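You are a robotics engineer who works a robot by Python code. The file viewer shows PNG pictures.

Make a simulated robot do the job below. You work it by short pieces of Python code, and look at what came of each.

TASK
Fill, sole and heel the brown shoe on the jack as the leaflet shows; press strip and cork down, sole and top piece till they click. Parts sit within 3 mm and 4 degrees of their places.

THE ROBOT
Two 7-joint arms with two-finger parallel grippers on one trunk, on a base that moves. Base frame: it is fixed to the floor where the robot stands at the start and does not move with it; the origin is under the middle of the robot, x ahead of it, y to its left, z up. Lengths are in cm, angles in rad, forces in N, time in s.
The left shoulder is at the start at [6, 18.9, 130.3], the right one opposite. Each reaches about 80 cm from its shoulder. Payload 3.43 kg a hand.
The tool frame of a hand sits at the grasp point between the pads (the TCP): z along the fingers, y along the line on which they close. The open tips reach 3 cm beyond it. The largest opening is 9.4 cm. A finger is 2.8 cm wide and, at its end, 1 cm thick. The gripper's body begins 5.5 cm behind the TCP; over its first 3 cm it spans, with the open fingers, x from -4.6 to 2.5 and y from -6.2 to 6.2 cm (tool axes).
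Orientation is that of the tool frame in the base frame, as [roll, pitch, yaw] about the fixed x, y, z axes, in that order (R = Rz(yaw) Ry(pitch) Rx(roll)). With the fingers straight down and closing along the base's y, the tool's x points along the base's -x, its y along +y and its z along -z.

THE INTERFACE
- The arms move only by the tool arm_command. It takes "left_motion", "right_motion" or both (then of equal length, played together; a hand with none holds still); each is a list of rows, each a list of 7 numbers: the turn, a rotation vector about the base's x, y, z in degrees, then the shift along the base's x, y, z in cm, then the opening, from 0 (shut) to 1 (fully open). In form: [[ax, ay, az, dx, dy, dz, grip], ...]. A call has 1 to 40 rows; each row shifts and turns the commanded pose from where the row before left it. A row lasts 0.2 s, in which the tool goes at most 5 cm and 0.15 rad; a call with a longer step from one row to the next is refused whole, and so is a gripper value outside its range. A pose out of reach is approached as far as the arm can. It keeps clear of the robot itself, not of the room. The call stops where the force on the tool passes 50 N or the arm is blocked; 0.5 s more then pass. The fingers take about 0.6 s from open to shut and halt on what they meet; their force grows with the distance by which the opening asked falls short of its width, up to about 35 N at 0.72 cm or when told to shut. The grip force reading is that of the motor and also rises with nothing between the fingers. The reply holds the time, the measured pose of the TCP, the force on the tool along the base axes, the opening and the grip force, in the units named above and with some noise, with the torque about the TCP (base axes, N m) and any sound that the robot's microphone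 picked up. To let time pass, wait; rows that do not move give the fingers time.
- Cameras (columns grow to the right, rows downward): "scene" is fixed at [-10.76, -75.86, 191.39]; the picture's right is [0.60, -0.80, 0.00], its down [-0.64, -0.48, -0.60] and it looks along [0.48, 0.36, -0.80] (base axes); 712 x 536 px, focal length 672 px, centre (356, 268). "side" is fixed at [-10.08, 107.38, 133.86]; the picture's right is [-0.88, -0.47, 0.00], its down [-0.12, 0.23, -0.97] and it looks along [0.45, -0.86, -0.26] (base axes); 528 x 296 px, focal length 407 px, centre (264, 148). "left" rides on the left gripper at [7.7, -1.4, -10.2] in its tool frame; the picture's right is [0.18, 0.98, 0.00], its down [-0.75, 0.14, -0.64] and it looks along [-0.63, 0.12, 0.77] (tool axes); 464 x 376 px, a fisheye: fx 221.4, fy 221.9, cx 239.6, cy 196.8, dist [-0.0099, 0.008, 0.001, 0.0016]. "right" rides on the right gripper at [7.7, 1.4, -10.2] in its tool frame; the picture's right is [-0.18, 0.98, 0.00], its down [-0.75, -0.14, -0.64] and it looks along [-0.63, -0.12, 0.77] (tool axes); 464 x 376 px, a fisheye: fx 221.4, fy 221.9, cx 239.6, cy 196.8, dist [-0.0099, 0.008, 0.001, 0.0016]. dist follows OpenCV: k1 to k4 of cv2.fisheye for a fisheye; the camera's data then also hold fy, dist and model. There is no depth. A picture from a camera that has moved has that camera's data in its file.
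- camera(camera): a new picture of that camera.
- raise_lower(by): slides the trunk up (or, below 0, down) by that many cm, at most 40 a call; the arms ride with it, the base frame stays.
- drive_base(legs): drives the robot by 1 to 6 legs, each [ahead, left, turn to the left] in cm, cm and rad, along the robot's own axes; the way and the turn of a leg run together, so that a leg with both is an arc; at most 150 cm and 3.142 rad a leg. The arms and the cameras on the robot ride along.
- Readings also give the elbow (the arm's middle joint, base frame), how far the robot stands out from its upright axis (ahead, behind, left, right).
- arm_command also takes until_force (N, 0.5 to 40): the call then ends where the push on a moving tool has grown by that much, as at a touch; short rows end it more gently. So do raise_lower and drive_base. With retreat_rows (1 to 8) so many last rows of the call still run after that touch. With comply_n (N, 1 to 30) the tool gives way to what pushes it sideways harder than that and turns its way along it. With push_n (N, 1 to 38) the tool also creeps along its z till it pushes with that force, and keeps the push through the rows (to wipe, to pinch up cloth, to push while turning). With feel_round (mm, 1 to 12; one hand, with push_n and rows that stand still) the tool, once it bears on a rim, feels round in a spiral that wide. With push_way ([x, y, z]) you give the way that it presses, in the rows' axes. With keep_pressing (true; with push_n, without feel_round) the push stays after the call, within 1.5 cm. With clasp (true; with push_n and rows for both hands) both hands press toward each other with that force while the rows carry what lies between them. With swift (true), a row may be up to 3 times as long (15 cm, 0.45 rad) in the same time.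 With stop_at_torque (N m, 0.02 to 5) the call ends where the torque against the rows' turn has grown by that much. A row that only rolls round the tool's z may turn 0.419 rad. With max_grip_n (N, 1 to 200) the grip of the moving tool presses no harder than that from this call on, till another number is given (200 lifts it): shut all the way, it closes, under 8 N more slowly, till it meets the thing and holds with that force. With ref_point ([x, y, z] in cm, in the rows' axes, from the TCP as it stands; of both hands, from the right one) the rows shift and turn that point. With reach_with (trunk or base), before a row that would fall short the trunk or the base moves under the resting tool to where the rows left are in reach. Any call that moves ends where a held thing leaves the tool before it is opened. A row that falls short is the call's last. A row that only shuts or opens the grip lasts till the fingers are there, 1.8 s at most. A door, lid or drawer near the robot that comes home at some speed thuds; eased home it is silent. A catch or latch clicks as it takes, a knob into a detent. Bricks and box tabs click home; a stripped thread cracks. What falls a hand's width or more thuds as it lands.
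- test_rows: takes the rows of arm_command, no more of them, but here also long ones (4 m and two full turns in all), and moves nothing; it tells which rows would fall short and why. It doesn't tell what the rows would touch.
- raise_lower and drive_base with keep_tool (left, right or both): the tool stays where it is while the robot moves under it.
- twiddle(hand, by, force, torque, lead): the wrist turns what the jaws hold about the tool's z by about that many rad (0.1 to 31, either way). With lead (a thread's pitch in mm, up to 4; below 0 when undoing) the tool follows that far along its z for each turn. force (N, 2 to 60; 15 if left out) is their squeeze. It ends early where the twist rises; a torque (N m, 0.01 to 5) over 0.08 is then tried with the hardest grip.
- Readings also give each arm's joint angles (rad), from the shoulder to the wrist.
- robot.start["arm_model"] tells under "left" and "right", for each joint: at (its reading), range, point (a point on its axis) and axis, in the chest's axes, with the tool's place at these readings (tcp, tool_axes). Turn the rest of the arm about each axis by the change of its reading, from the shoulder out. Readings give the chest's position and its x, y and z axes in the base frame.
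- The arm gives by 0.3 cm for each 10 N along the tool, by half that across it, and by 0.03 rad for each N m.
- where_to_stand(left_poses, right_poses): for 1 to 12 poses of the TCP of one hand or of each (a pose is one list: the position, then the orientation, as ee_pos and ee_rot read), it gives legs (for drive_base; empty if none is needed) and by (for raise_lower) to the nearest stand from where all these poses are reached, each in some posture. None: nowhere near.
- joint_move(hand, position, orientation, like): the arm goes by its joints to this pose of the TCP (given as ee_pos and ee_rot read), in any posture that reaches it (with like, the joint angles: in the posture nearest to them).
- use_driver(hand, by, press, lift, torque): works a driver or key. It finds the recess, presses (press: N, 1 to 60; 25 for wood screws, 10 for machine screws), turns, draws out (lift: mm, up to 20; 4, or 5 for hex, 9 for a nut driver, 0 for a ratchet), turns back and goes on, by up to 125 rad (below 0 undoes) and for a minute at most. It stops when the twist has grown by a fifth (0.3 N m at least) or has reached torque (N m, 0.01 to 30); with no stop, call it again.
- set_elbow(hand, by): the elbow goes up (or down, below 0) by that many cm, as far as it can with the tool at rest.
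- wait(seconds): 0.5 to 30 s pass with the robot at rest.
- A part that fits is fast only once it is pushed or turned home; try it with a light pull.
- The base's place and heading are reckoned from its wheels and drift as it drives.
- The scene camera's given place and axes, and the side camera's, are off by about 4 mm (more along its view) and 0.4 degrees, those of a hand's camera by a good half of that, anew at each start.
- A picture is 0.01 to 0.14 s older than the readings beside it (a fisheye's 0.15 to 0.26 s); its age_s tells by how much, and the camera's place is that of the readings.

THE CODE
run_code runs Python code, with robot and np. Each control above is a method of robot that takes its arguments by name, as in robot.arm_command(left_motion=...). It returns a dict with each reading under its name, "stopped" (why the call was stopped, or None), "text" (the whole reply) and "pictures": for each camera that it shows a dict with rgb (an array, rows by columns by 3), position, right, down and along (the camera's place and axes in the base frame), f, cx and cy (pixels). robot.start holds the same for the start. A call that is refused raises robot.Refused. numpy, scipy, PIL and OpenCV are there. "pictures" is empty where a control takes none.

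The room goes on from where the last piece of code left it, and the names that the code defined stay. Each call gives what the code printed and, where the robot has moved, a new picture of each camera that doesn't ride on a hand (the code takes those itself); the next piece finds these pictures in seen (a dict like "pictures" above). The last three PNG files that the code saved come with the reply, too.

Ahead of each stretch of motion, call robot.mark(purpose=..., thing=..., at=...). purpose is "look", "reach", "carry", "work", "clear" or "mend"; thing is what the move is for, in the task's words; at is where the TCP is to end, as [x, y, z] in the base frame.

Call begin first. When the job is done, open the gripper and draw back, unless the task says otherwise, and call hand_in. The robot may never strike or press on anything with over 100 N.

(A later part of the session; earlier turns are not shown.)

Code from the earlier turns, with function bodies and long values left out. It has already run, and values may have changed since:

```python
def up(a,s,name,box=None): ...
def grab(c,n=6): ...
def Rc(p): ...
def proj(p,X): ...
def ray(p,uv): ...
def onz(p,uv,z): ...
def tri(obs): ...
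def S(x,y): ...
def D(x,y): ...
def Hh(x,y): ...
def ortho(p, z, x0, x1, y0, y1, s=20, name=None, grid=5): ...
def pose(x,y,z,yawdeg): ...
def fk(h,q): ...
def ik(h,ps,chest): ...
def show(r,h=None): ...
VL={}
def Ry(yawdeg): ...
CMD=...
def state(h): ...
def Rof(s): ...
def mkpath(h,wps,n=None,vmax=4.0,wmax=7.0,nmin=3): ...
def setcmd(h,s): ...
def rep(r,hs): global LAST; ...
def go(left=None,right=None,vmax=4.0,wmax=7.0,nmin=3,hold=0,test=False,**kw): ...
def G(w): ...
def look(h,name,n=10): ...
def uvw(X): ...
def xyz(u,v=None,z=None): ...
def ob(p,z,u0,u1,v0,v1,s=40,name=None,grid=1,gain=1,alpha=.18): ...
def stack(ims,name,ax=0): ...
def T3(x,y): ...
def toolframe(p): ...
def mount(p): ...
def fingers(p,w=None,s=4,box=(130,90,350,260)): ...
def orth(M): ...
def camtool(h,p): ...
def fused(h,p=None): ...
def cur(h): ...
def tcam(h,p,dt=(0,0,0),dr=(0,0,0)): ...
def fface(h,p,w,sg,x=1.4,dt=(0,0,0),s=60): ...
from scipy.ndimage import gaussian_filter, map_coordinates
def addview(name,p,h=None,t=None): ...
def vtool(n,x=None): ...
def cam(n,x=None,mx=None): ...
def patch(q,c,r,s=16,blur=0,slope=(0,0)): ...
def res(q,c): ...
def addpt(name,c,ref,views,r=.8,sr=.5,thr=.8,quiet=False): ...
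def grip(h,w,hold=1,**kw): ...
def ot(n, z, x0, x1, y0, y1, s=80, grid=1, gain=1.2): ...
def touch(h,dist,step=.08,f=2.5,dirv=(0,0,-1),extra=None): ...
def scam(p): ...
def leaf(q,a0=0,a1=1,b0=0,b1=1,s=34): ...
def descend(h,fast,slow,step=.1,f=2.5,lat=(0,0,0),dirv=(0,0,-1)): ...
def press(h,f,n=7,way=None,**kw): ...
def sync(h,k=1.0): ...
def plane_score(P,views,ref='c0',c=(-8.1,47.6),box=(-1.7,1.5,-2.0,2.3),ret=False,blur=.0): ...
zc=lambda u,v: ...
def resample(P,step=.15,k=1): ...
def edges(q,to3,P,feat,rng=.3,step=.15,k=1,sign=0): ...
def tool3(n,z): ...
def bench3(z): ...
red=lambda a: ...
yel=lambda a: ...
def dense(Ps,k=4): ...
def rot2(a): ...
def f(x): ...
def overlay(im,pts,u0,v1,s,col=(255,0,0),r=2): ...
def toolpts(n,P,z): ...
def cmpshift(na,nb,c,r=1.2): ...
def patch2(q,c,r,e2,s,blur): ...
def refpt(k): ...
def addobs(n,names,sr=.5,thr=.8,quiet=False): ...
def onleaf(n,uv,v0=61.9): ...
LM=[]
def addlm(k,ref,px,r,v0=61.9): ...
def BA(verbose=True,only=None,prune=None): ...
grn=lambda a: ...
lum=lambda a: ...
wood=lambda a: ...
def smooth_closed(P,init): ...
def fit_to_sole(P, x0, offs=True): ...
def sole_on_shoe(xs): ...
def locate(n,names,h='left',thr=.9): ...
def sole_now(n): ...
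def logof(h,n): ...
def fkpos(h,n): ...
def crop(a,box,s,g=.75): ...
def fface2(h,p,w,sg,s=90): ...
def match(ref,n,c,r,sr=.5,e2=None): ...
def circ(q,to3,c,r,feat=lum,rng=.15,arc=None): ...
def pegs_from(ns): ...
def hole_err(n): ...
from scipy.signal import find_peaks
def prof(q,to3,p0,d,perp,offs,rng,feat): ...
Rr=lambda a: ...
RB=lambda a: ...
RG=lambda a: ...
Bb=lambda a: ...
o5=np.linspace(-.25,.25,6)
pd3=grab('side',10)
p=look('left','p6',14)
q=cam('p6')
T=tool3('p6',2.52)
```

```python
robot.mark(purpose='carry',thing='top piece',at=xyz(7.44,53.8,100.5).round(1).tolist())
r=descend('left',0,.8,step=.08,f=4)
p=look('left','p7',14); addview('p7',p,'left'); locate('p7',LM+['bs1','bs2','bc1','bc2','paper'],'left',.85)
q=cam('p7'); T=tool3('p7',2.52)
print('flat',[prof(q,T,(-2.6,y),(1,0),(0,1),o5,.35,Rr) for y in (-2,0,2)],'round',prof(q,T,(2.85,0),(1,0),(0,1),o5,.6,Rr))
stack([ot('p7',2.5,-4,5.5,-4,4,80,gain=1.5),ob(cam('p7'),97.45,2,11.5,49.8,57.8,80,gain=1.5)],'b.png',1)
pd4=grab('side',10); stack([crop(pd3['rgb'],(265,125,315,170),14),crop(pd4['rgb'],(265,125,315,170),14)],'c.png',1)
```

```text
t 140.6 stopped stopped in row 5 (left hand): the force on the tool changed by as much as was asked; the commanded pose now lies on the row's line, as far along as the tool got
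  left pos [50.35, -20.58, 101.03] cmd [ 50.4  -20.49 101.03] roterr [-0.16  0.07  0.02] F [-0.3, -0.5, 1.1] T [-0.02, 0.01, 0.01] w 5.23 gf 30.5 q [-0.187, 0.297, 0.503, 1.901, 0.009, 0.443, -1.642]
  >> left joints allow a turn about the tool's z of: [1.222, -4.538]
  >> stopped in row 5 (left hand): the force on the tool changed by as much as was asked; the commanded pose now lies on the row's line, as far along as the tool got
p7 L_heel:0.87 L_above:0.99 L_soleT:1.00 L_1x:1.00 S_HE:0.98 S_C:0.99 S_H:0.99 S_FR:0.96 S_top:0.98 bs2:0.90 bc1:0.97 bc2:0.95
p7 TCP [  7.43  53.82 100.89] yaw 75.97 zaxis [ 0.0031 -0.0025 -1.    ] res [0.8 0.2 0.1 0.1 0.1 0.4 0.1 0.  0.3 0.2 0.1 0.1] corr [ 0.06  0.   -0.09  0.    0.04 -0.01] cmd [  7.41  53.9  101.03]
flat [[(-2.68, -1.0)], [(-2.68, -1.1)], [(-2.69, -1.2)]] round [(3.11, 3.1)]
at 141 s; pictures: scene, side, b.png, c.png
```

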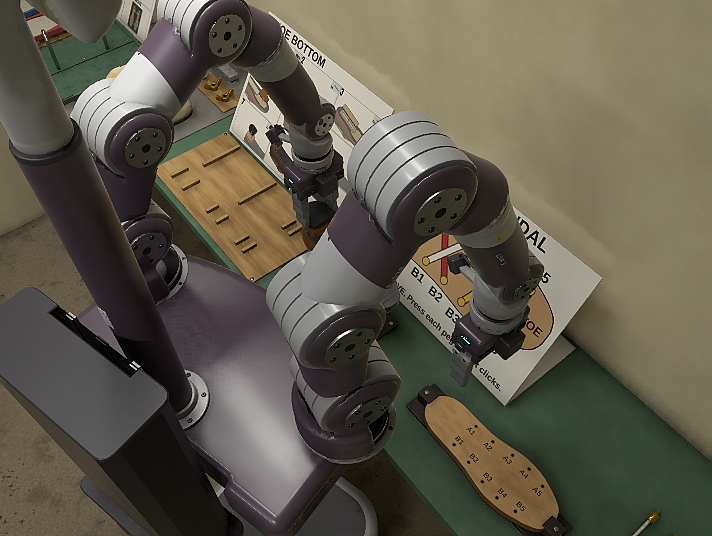

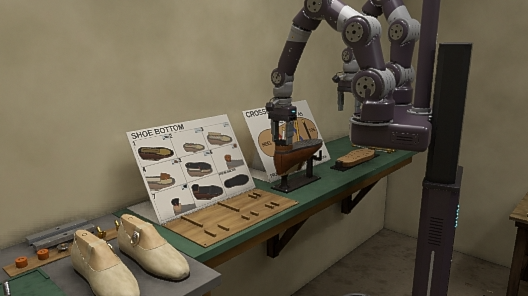

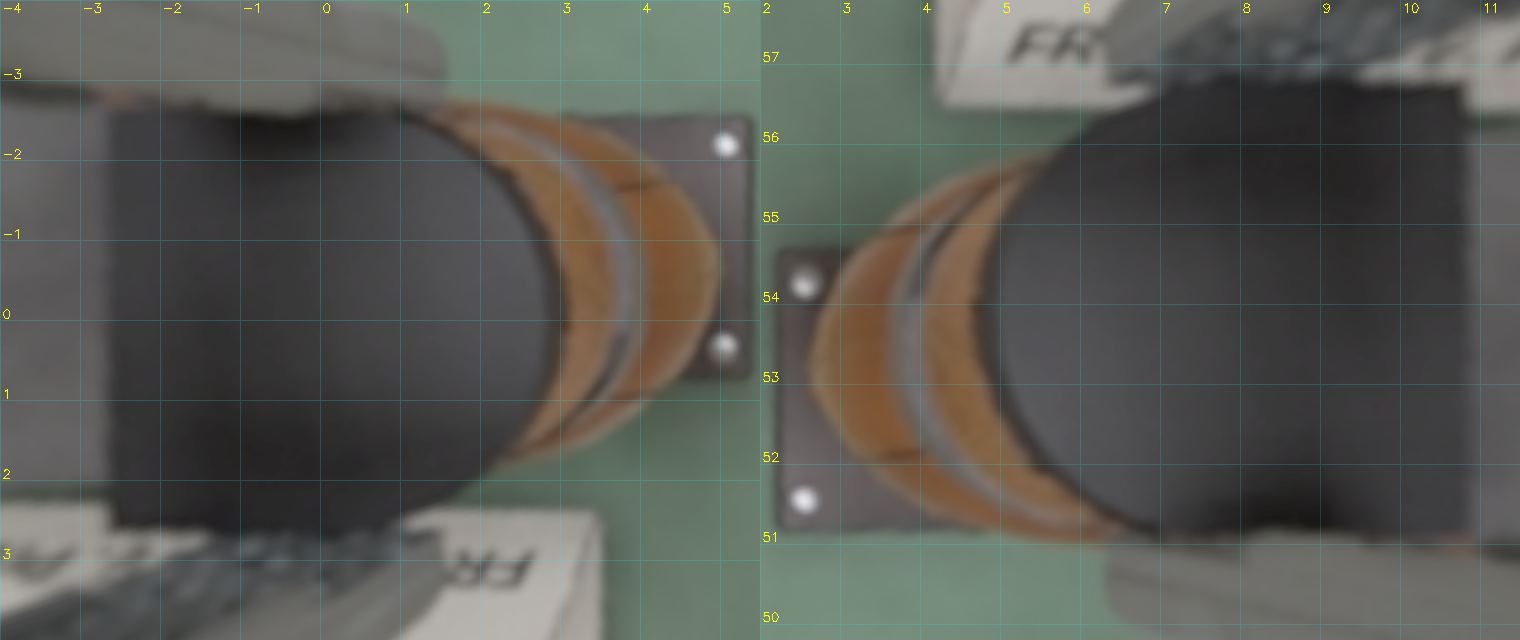

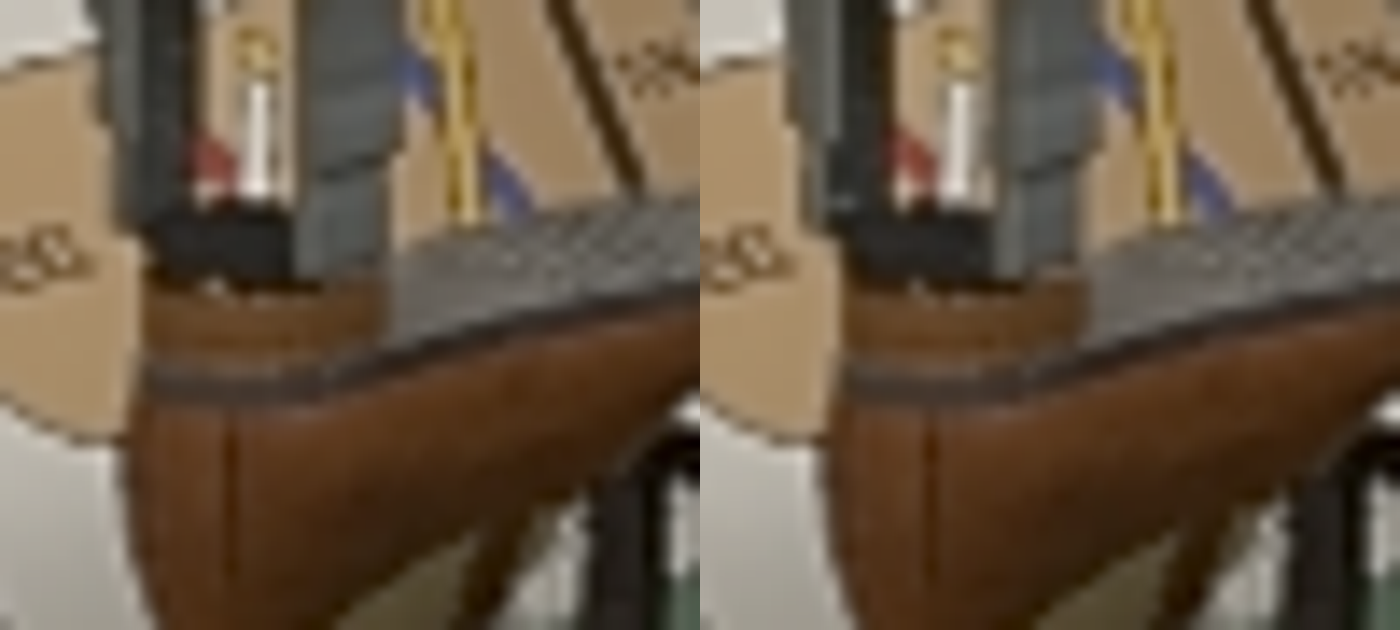

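```python
robot.mark(purpose='work',thing='top piece',at=xyz(7.44,53.8,100.55).round(1).tolist())
r=press('left',25,n=8)
p=look('left','p8',14); addview('p8',p,'left'); locate('p8',LM+['bs1','bs2','bc1','bc2','paper'],'left',.85)
q=cam('p8'); T=tool3('p8',2.52)
print('flat',[prof(q,T,(-2.6,y),(1,0),(0,1),o5,.35,Rr) for y in (-2,0,2)],'round',prof(q,T,(2.85,0),(1,0),(0,1),o5,.6,Rr))
stack([ot('p8',2.5,-4,5.5,-4,4,80,gain=1.5),ob(cam('p8'),97.45,2,11.5,49.8,57.8,80,gain=1.5)],'b.png',1)
pd5=grab('side',10); stack([crop(pd4['rgb'],(265,125,315,170),14),crop(pd5['rgb'],(265,125,315,170),14)],'c.png',1)
```

```text
t 142.4 stopped None
  left pos [50.38, -20.54, 100.51] cmd [ 50.4  -20.49 101.03] roterr [-0.16  0.07  0.02] F [-3.0, -0.5, 24.0] T [-0.02, 0.21, -0.02] w 5.23 gf 30.8 q [-0.187, 0.312, 0.506, 1.892, 0.012, 0.436, -1.648]
  >> left joints allow a turn about the tool's z of: [1.222, -4.538]
  >> heard: snap
p8 L_above:0.99 L_soleT:1.00 L_1x:0.99 S_HE:0.98 S_C:0.99 S_H:0.99 S_FR:0.96 S_top:0.99 bs2:0.90 bc1:0.97 bc2:0.95
p8 TCP [  7.5   53.77 100.47] yaw 75.9 zaxis [ 0.0041 -0.0026 -1.    ] res [0.1 0.1 0.  0.  0.2 0.  0.1 0.1 0.3 0.1 0.2] corr [-0.01 -0.06 -0.12  0.01  0.06 -0.05] cmd [  7.41  53.9  101.03]
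flat [[(-2.71, -0.9)], [(-2.71, -1.0)], [(-2.7, -1.3)]] round [(3.04, 3.0)]
at 142 s; pictures: scene, side, b.png, c.png
```

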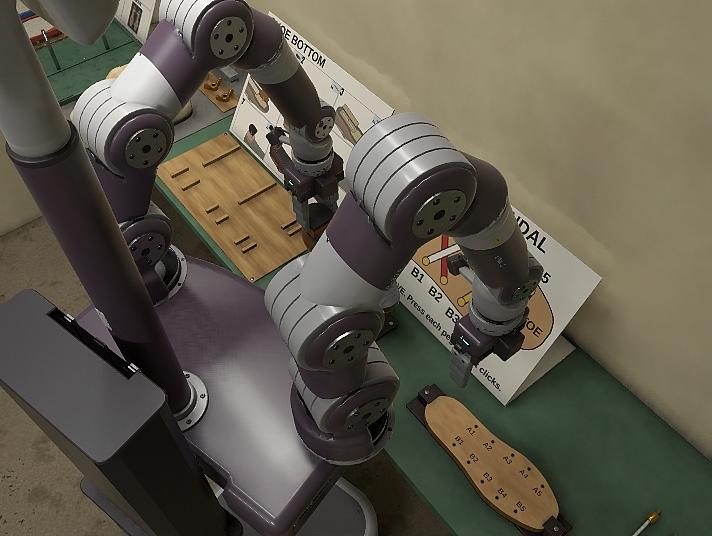

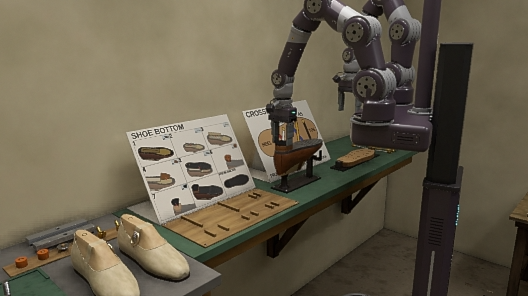

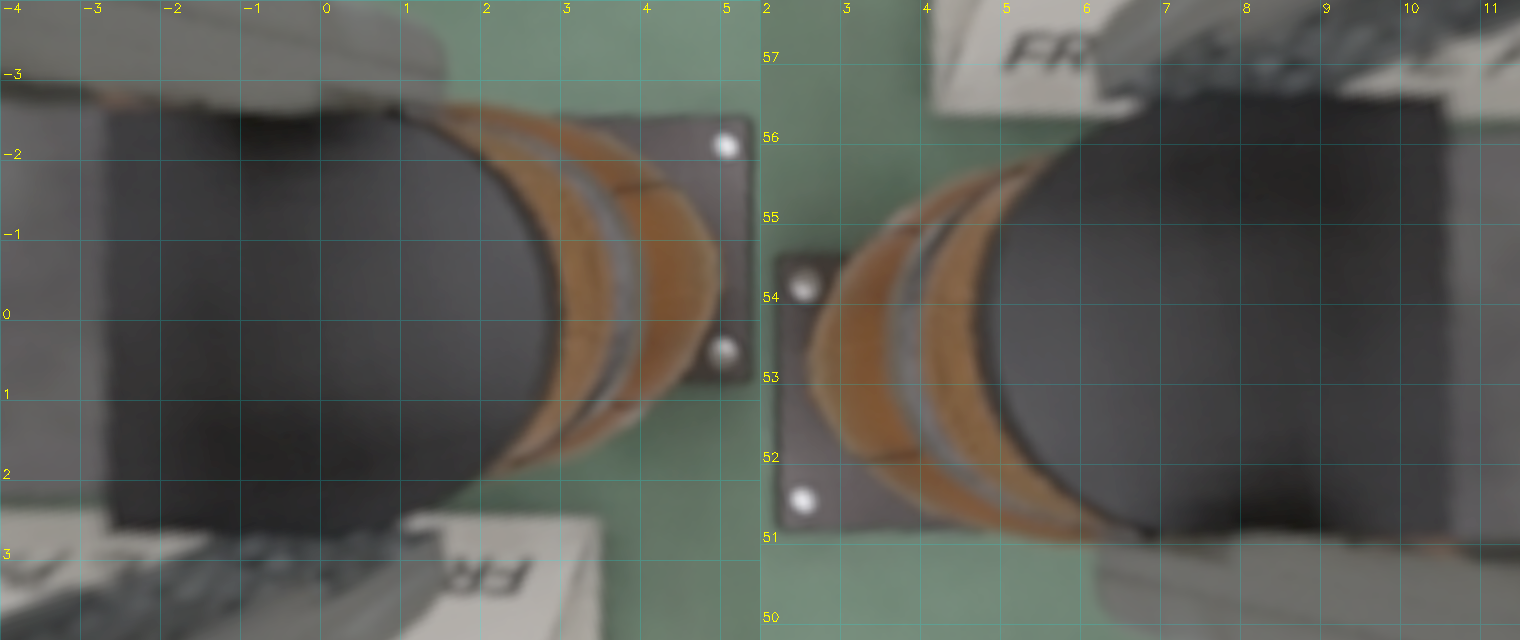

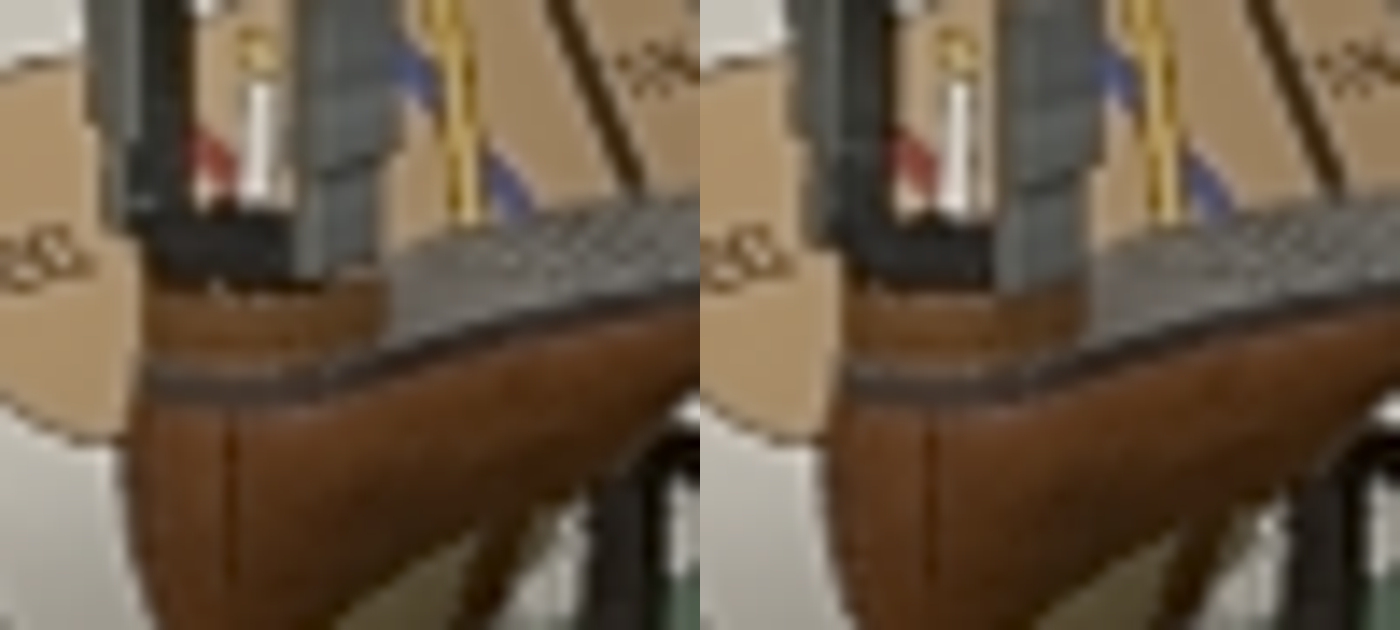

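```python
robot.mark(purpose='work',thing='top piece',at=xyz(7.44,53.8,100.6).round(1).tolist())
g=CMD['left']['g']
r=robot.arm_command(left_motion=[[0,0,0,0,0,d,g] for d in (.35,.3,.2,.1,0,0,0)]); rep(r,['left'])
p=look('left','p9',10); addview('p9',p,'left'); locate('p9',LM+['bs1','bs2','bc1','bc2','paper'],'left',.85)
```

```text
t 143.9 stopped None
  left pos [50.42, -20.51, 100.52] cmd [ 50.4  -20.49 101.03] roterr [-0.13  0.19 -0.1 ] F [-1.5, -1.3, 1.6] T [-0.06, 0.1, -0.07] w 5.23 gf 30.8 q [-0.187, 0.305, 0.508, 1.895, 0.01, 0.435, -1.648]
  >> left joints allow a turn about the tool's z of: [1.222, -4.538]
p9 L_above:0.99 L_soleT:1.00 L_1x:1.00 S_HE:0.98 S_C:1.00 S_H:0.99 S_FR:0.96 S_top:0.98 bs2:0.90 bc1:0.97 bc2:0.95
p9 TCP [  7.45  53.8  100.48] yaw 75.86 zaxis [ 0.0044 -0.004  -1.    ] res [0.1 0.1 0.  0.  0.2 0.  0.  0.1 0.3 0.1 0.2] corr [-0.   -0.06 -0.12 -0.    0.07 -0.02] cmd [  7.41  53.9  101.03]
at 144 s; pictures: scene, side
```

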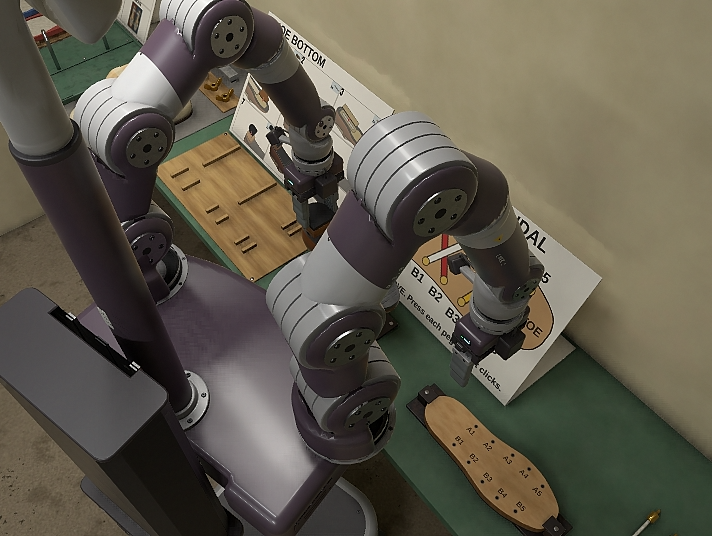

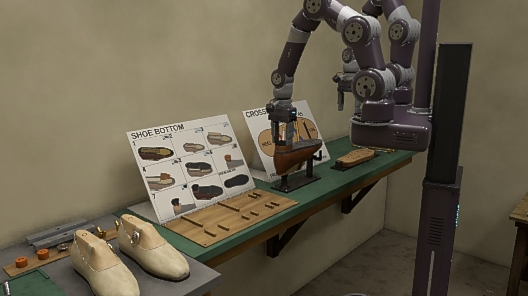

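```python
r=robot.arm_command(left_motion=[[0,0,0,0,0,d,g] for d in (.13,.12,0,0,0)]); rep(r,['left'])
p=look('left','p10',10); addview('p10',p,'left'); locate('p10',LM+['bs1','bs2','bc1','bc2','paper'],'left',.85)
stack([crop(VL[n]['rgb'],(180,70,300,220),6) for n in ('p9','p10')],'a.png',1)
```

```text
t 145.0 stopped None
  left pos [50.3, -20.57, 100.6] cmd [ 50.4  -20.49 101.03] roterr [-0.13  0.19  0.02] F [-1.9, -1.7, -3.8] T [-0.07, 0.05, 0.01] w 5.23 gf 30.3 q [-0.187, 0.305, 0.508, 1.897, 0.009, 0.435, -1.646]
  >> left joints allow a turn about the tool's z of: [1.222, -4.538]
p10 L_above:0.99 L_soleT:1.00 L_1x:0.99 S_HE:0.98 S_C:0.99 S_H:0.99 S_FR:0.96 S_top:0.98 bs2:0.88 bc1:0.97 bc2:0.95
p10 TCP [  7.43  53.83 100.49] yaw 75.96 zaxis [ 0.0033 -0.0046 -1.    ] res [0.1 0.1 0.1 0.  0.3 0.  0.1 0.2 0.3 0.1 0.1] corr [ 0.09  0.04 -0.1  -0.    0.05  0.02] cmd [  7.41  53.9  101.03]
at 145 s; pictures: scene, side, a.png
```

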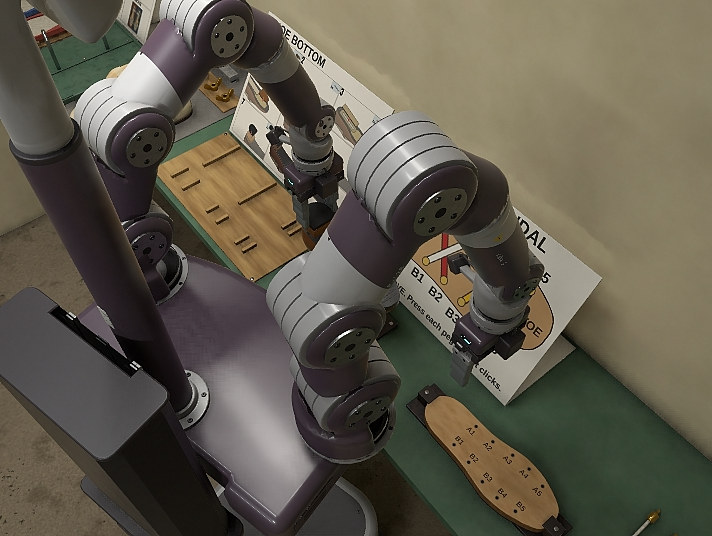

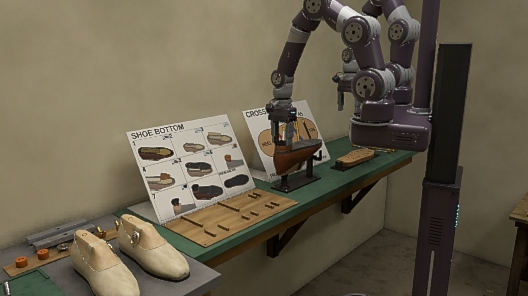

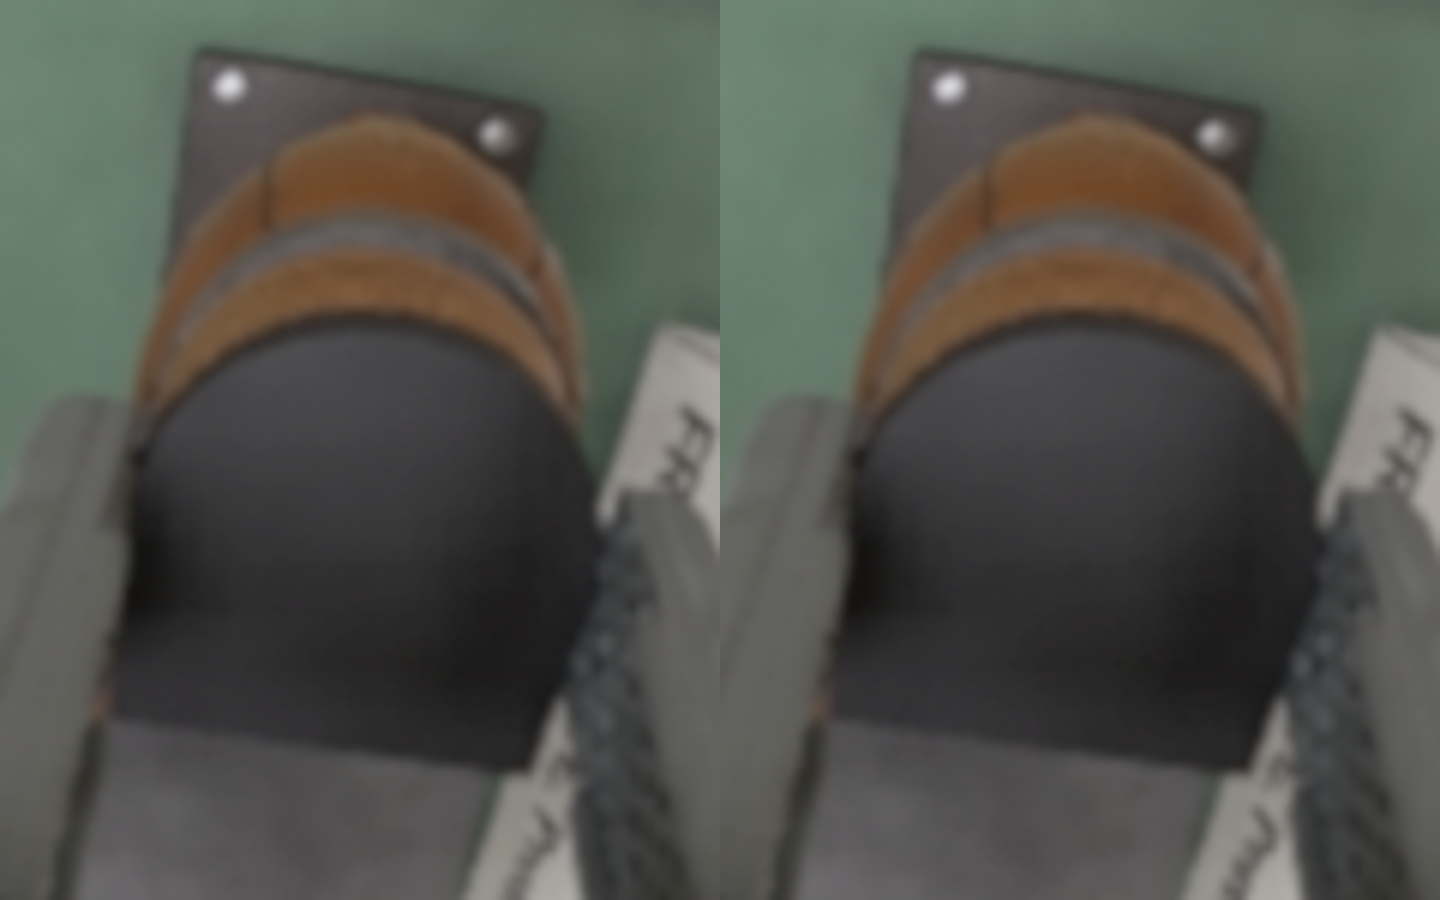

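```python
robot.mark(purpose='clear',thing='top piece',at=xyz(3,52,115).round(1).tolist())
r=robot.arm_command(left_motion=[[0,0,0,0,0,-.1,G(7.5)]]); CMD['left']['g']=G(7.5); CMD['left']['p'][2]=100.6; rep(r,['left'])
L=[dict(p=xyz(7.41,53.9,103.5),g=G(8.5)),dict(p=xyz(3,52.5,115),g=G(8.5))]
go(left=L,vmax=3.2,hold=2,test=True)
r=go(left=L,vmax=3.2,hold=2)
p=look('left','p11',16); addview('p11',p,'left'); locate('p11',LM+['bs1','bs2','bc1','bc2','paper'],'left',.85)
up(crop(p['rgb'],(100,20,380,280),4),1,'a.png')
stack([ob(cam('p11'),98.05,1,33,47,60,45,gain=1.4),ob(cam('p11'),95.3,1,33,47,60,45,gain=1.4)],'b.png',0)
pd6=grab('side',16); up(crop(pd6['rgb'],(260,120,340,195),14),1,'c.png')
```

```text
t 146.0 stopped None
  left pos [50.26, -20.44, 100.76] cmd [ 50.4  -20.49 100.6 ] roterr [-0.16  0.07  0.02] F [0.3, -0.8, -0.4] T [-0.02, -0.02, 0.02] w 7.58 gf 0.0 q [-0.185, 0.298, 0.506, 1.902, 0.009, 0.436, -1.646]
  >> left joints allow a turn about the tool's z of: [1.222, -4.538]
7 rows every row is in reach
t 148.0 stopped None
  left pos [50.06, -15.88, 115.44] cmd [ 50.13 -15.87 115.  ] roterr [-0.13  0.19  0.02] F [0.2, -0.1, 0.5] T [0.02, 0.03, -0.01] w 8.54 gf 0.1 q [-0.047, 0.042, 0.295, 1.92, 0.003, 0.888, -1.778]
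  >> left joints allow a turn about the tool's z of: [1.222, -4.712]
p11 L_heel:1.00 L_from:1.00 L_above:0.99 L_soleT:1.00 L_soleH:1.00 L_1x:1.00 S_C:0.99 S_B1:0.92 S_FROM:0.98 S_dot1:0.96 S_FR:0.95 bc1:0.97 bc2:0.95
p11 TCP [  2.99  52.36 115.37] yaw 75.92 zaxis [ 0.0035 -0.0042 -1.    ] res [0.2 0.1 0.  0.2 0.1 0.1 0.2 0.2 0.1 0.1 0.2 0.1 0.2] corr [-0.01 -0.03 -0.1  -0.01  0.02  0.01] cmd [  3.   52.5 115. ]
at 148 s; pictures: scene, side, a.png, b.png, c.png
```

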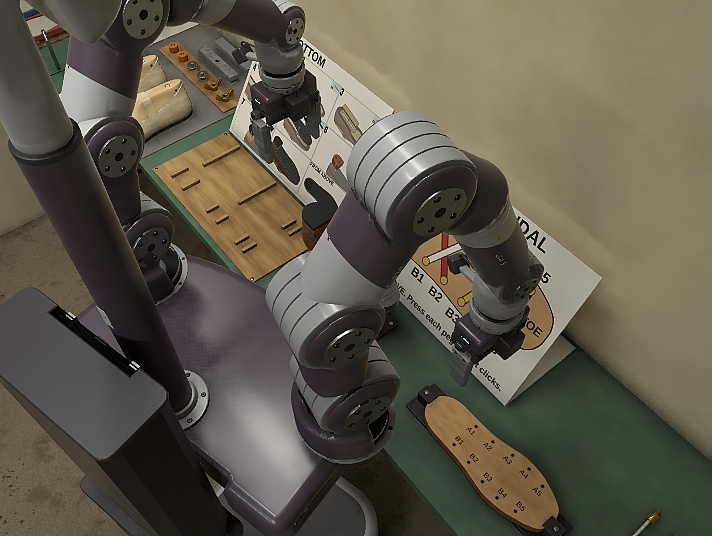

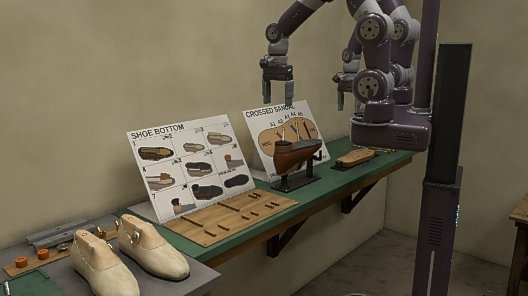

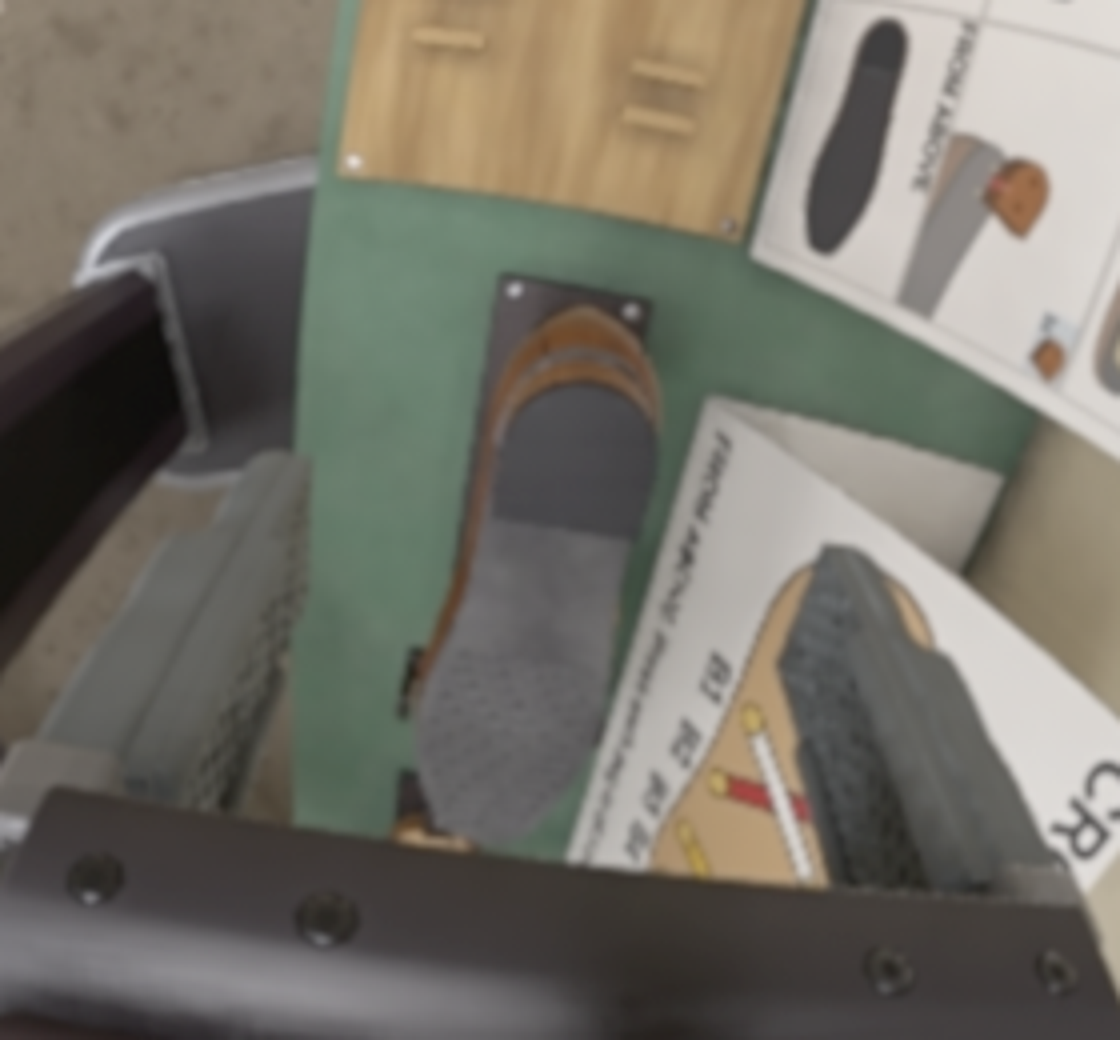

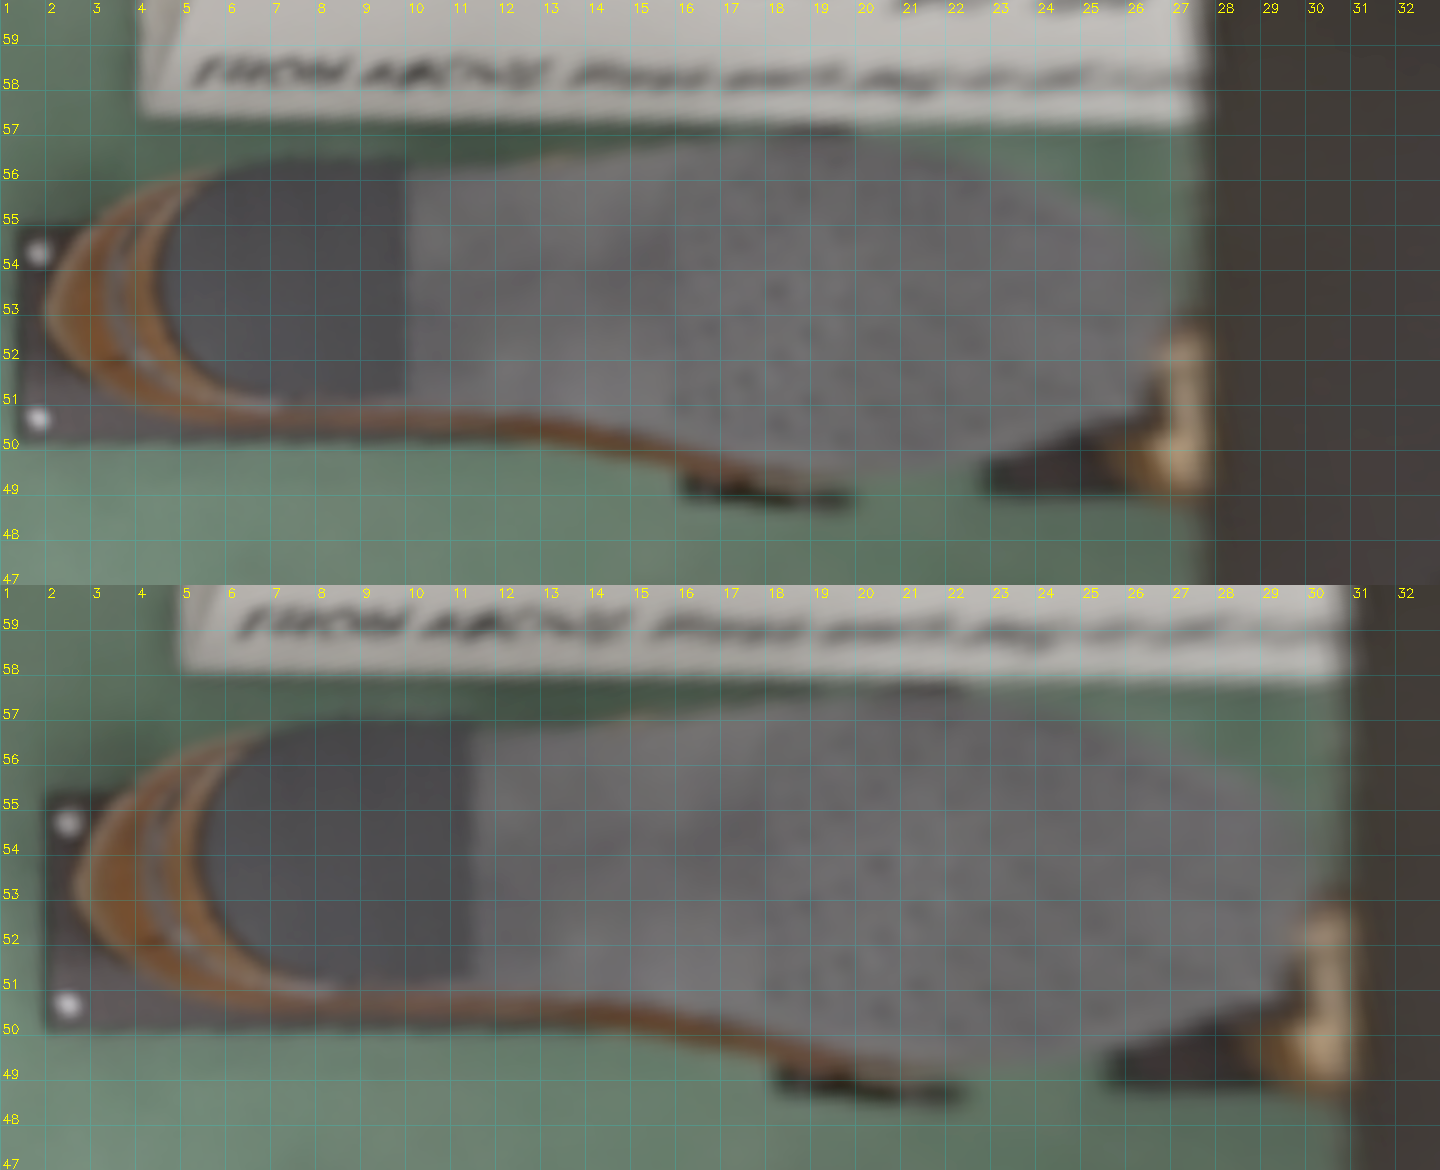

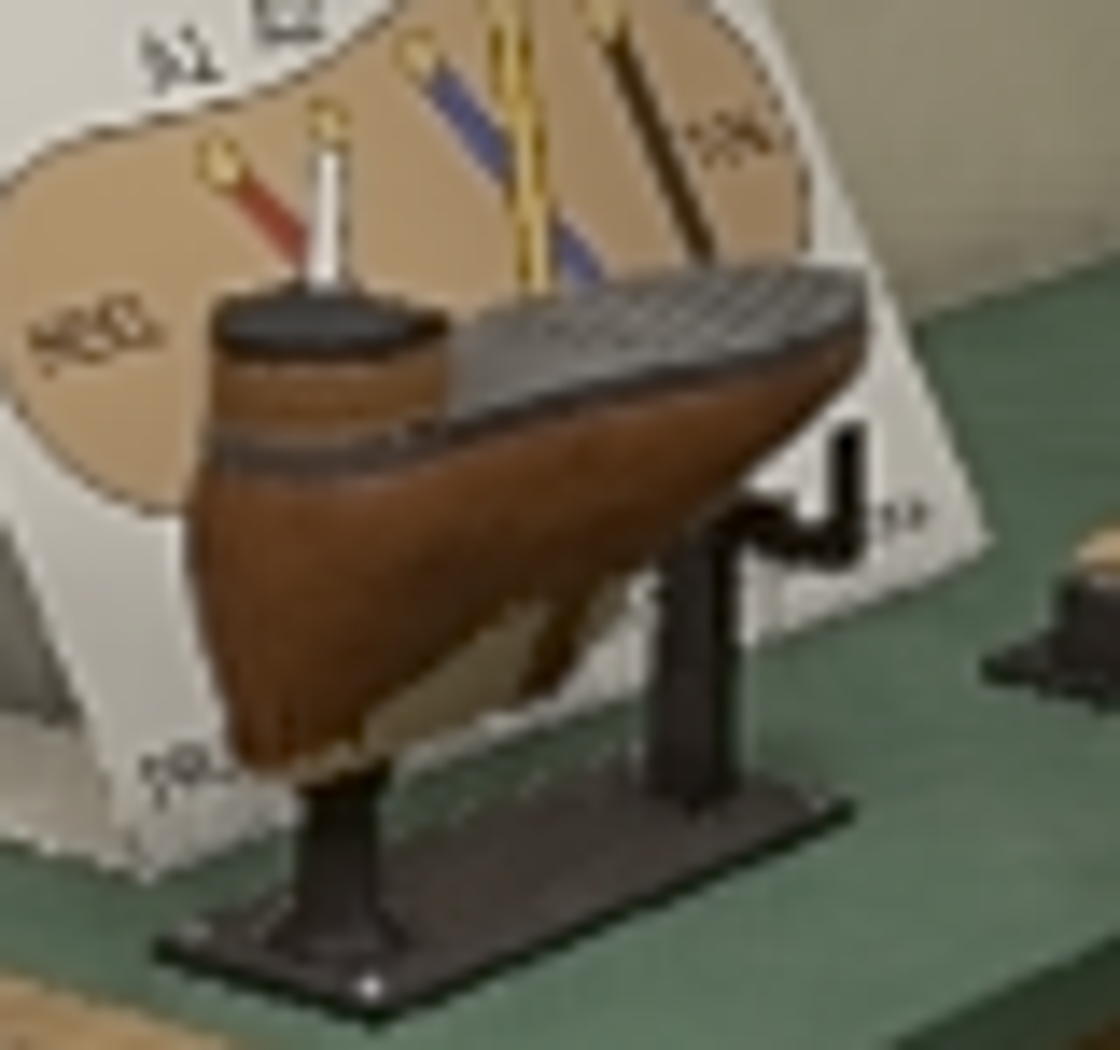

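```python
q=cam('p11'); T=bench3(98.05)
print('flat',[prof(q,T,(10.05,v),(1,0),(0,1),o5,.4,Rr) for v in (52,53.8,55.6)])
print('round',prof(q,T,(4.65,53.8),(1,0),(0,1),o5,.45,Bb))
print('sides',[(prof(q,T,(u,51.2),(0,1),(1,0),o5,.4,Rr),prof(q,T,(u,56.4),(0,1),(1,0),o5,.4,lambda a:a[...,1]-a[...,0])) for u in (7.8,9.4)])
s0=robot.start['pictures']; ps=grab('scene',4)
stack([s0['scene']['rgb'],ps['rgb']],'a.png',1)
stack([crop(s0['side']['rgb'],(0,0,528,296),2,1),crop(pd6['rgb'],(0,0,528,296),2,1)],'b.png',0)
```

```text
flat [[(10.09, 0.5)], [(10.02, 0.6)], [(10.04, 0.6)]]
round [(4.66, 0.8)]
sides [([(51.1, -0.5)], [(56.51, 0.3), (56.72, 0.1)]), ([(51.17, -0.8)], [(56.47, 0.3)])]
at 148 s; pictures: a.png, b.png
```

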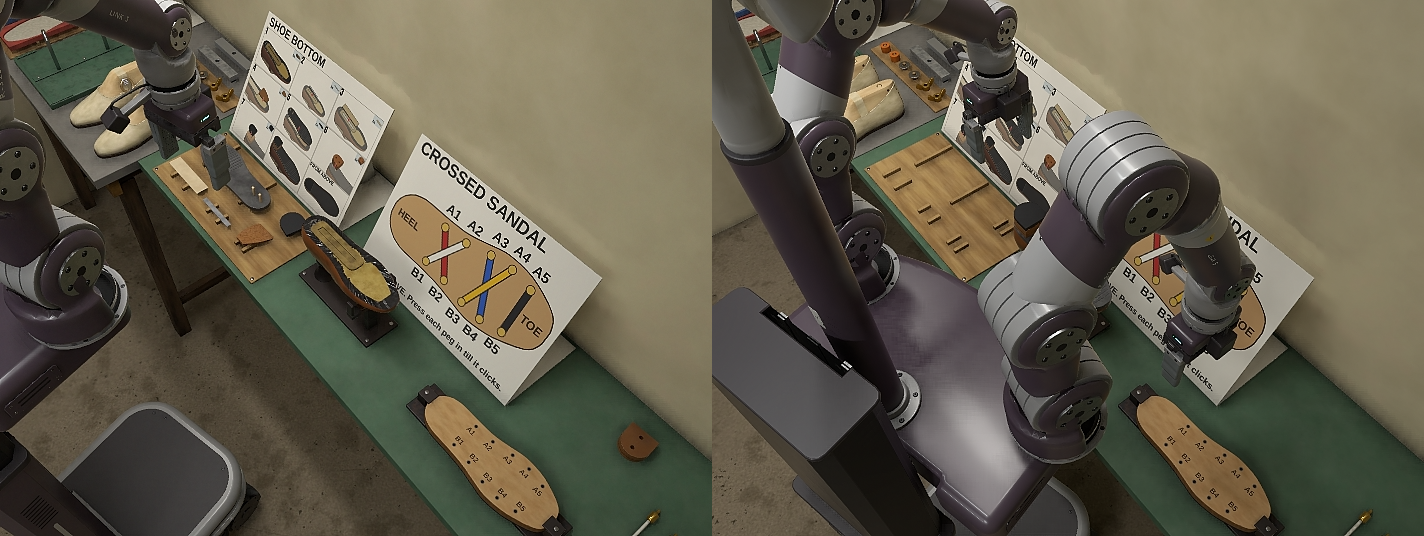

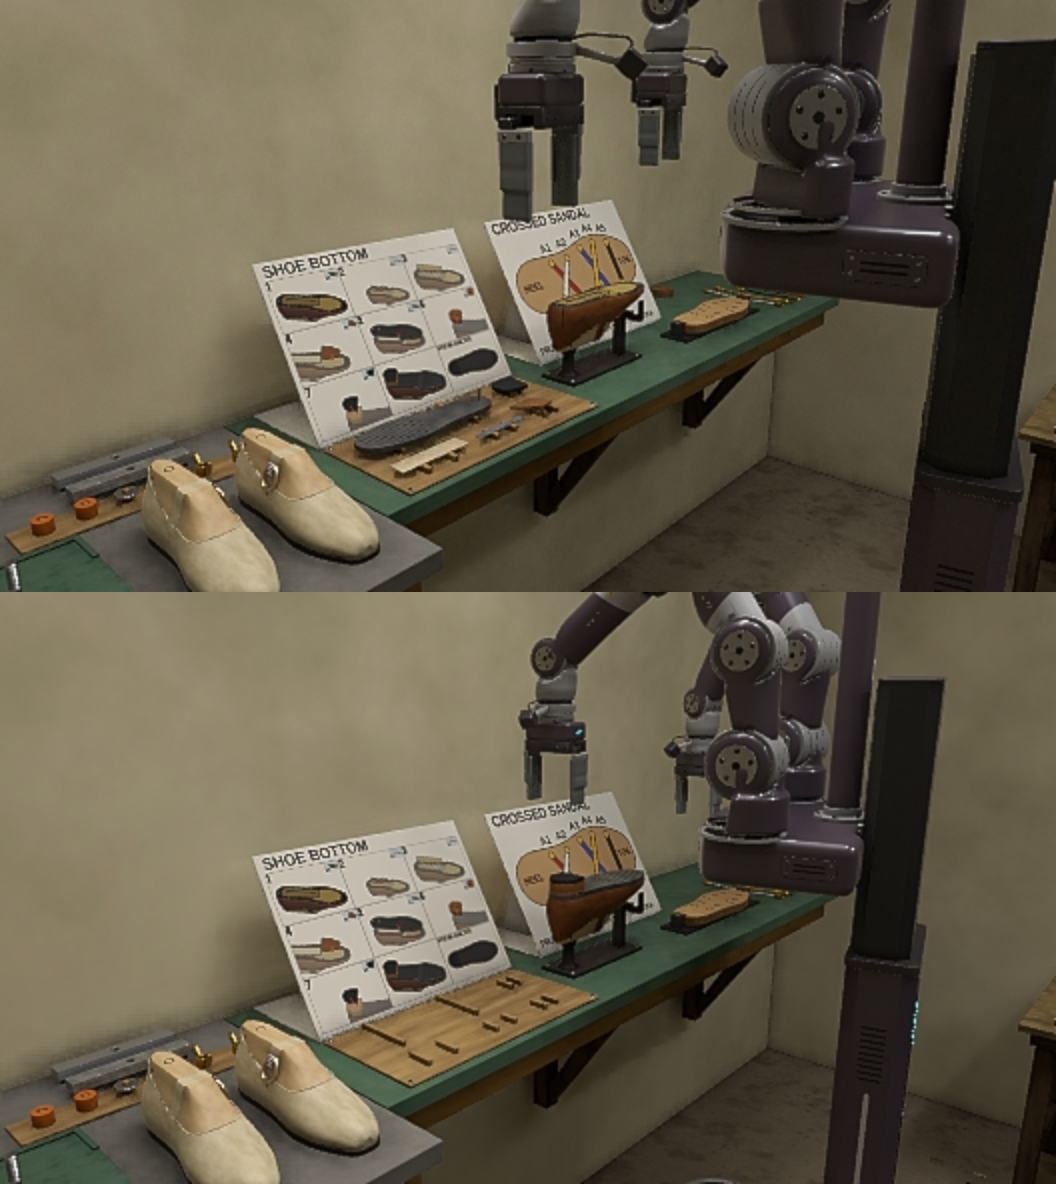

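Request:
hand_in()

```text
Handed in.
```

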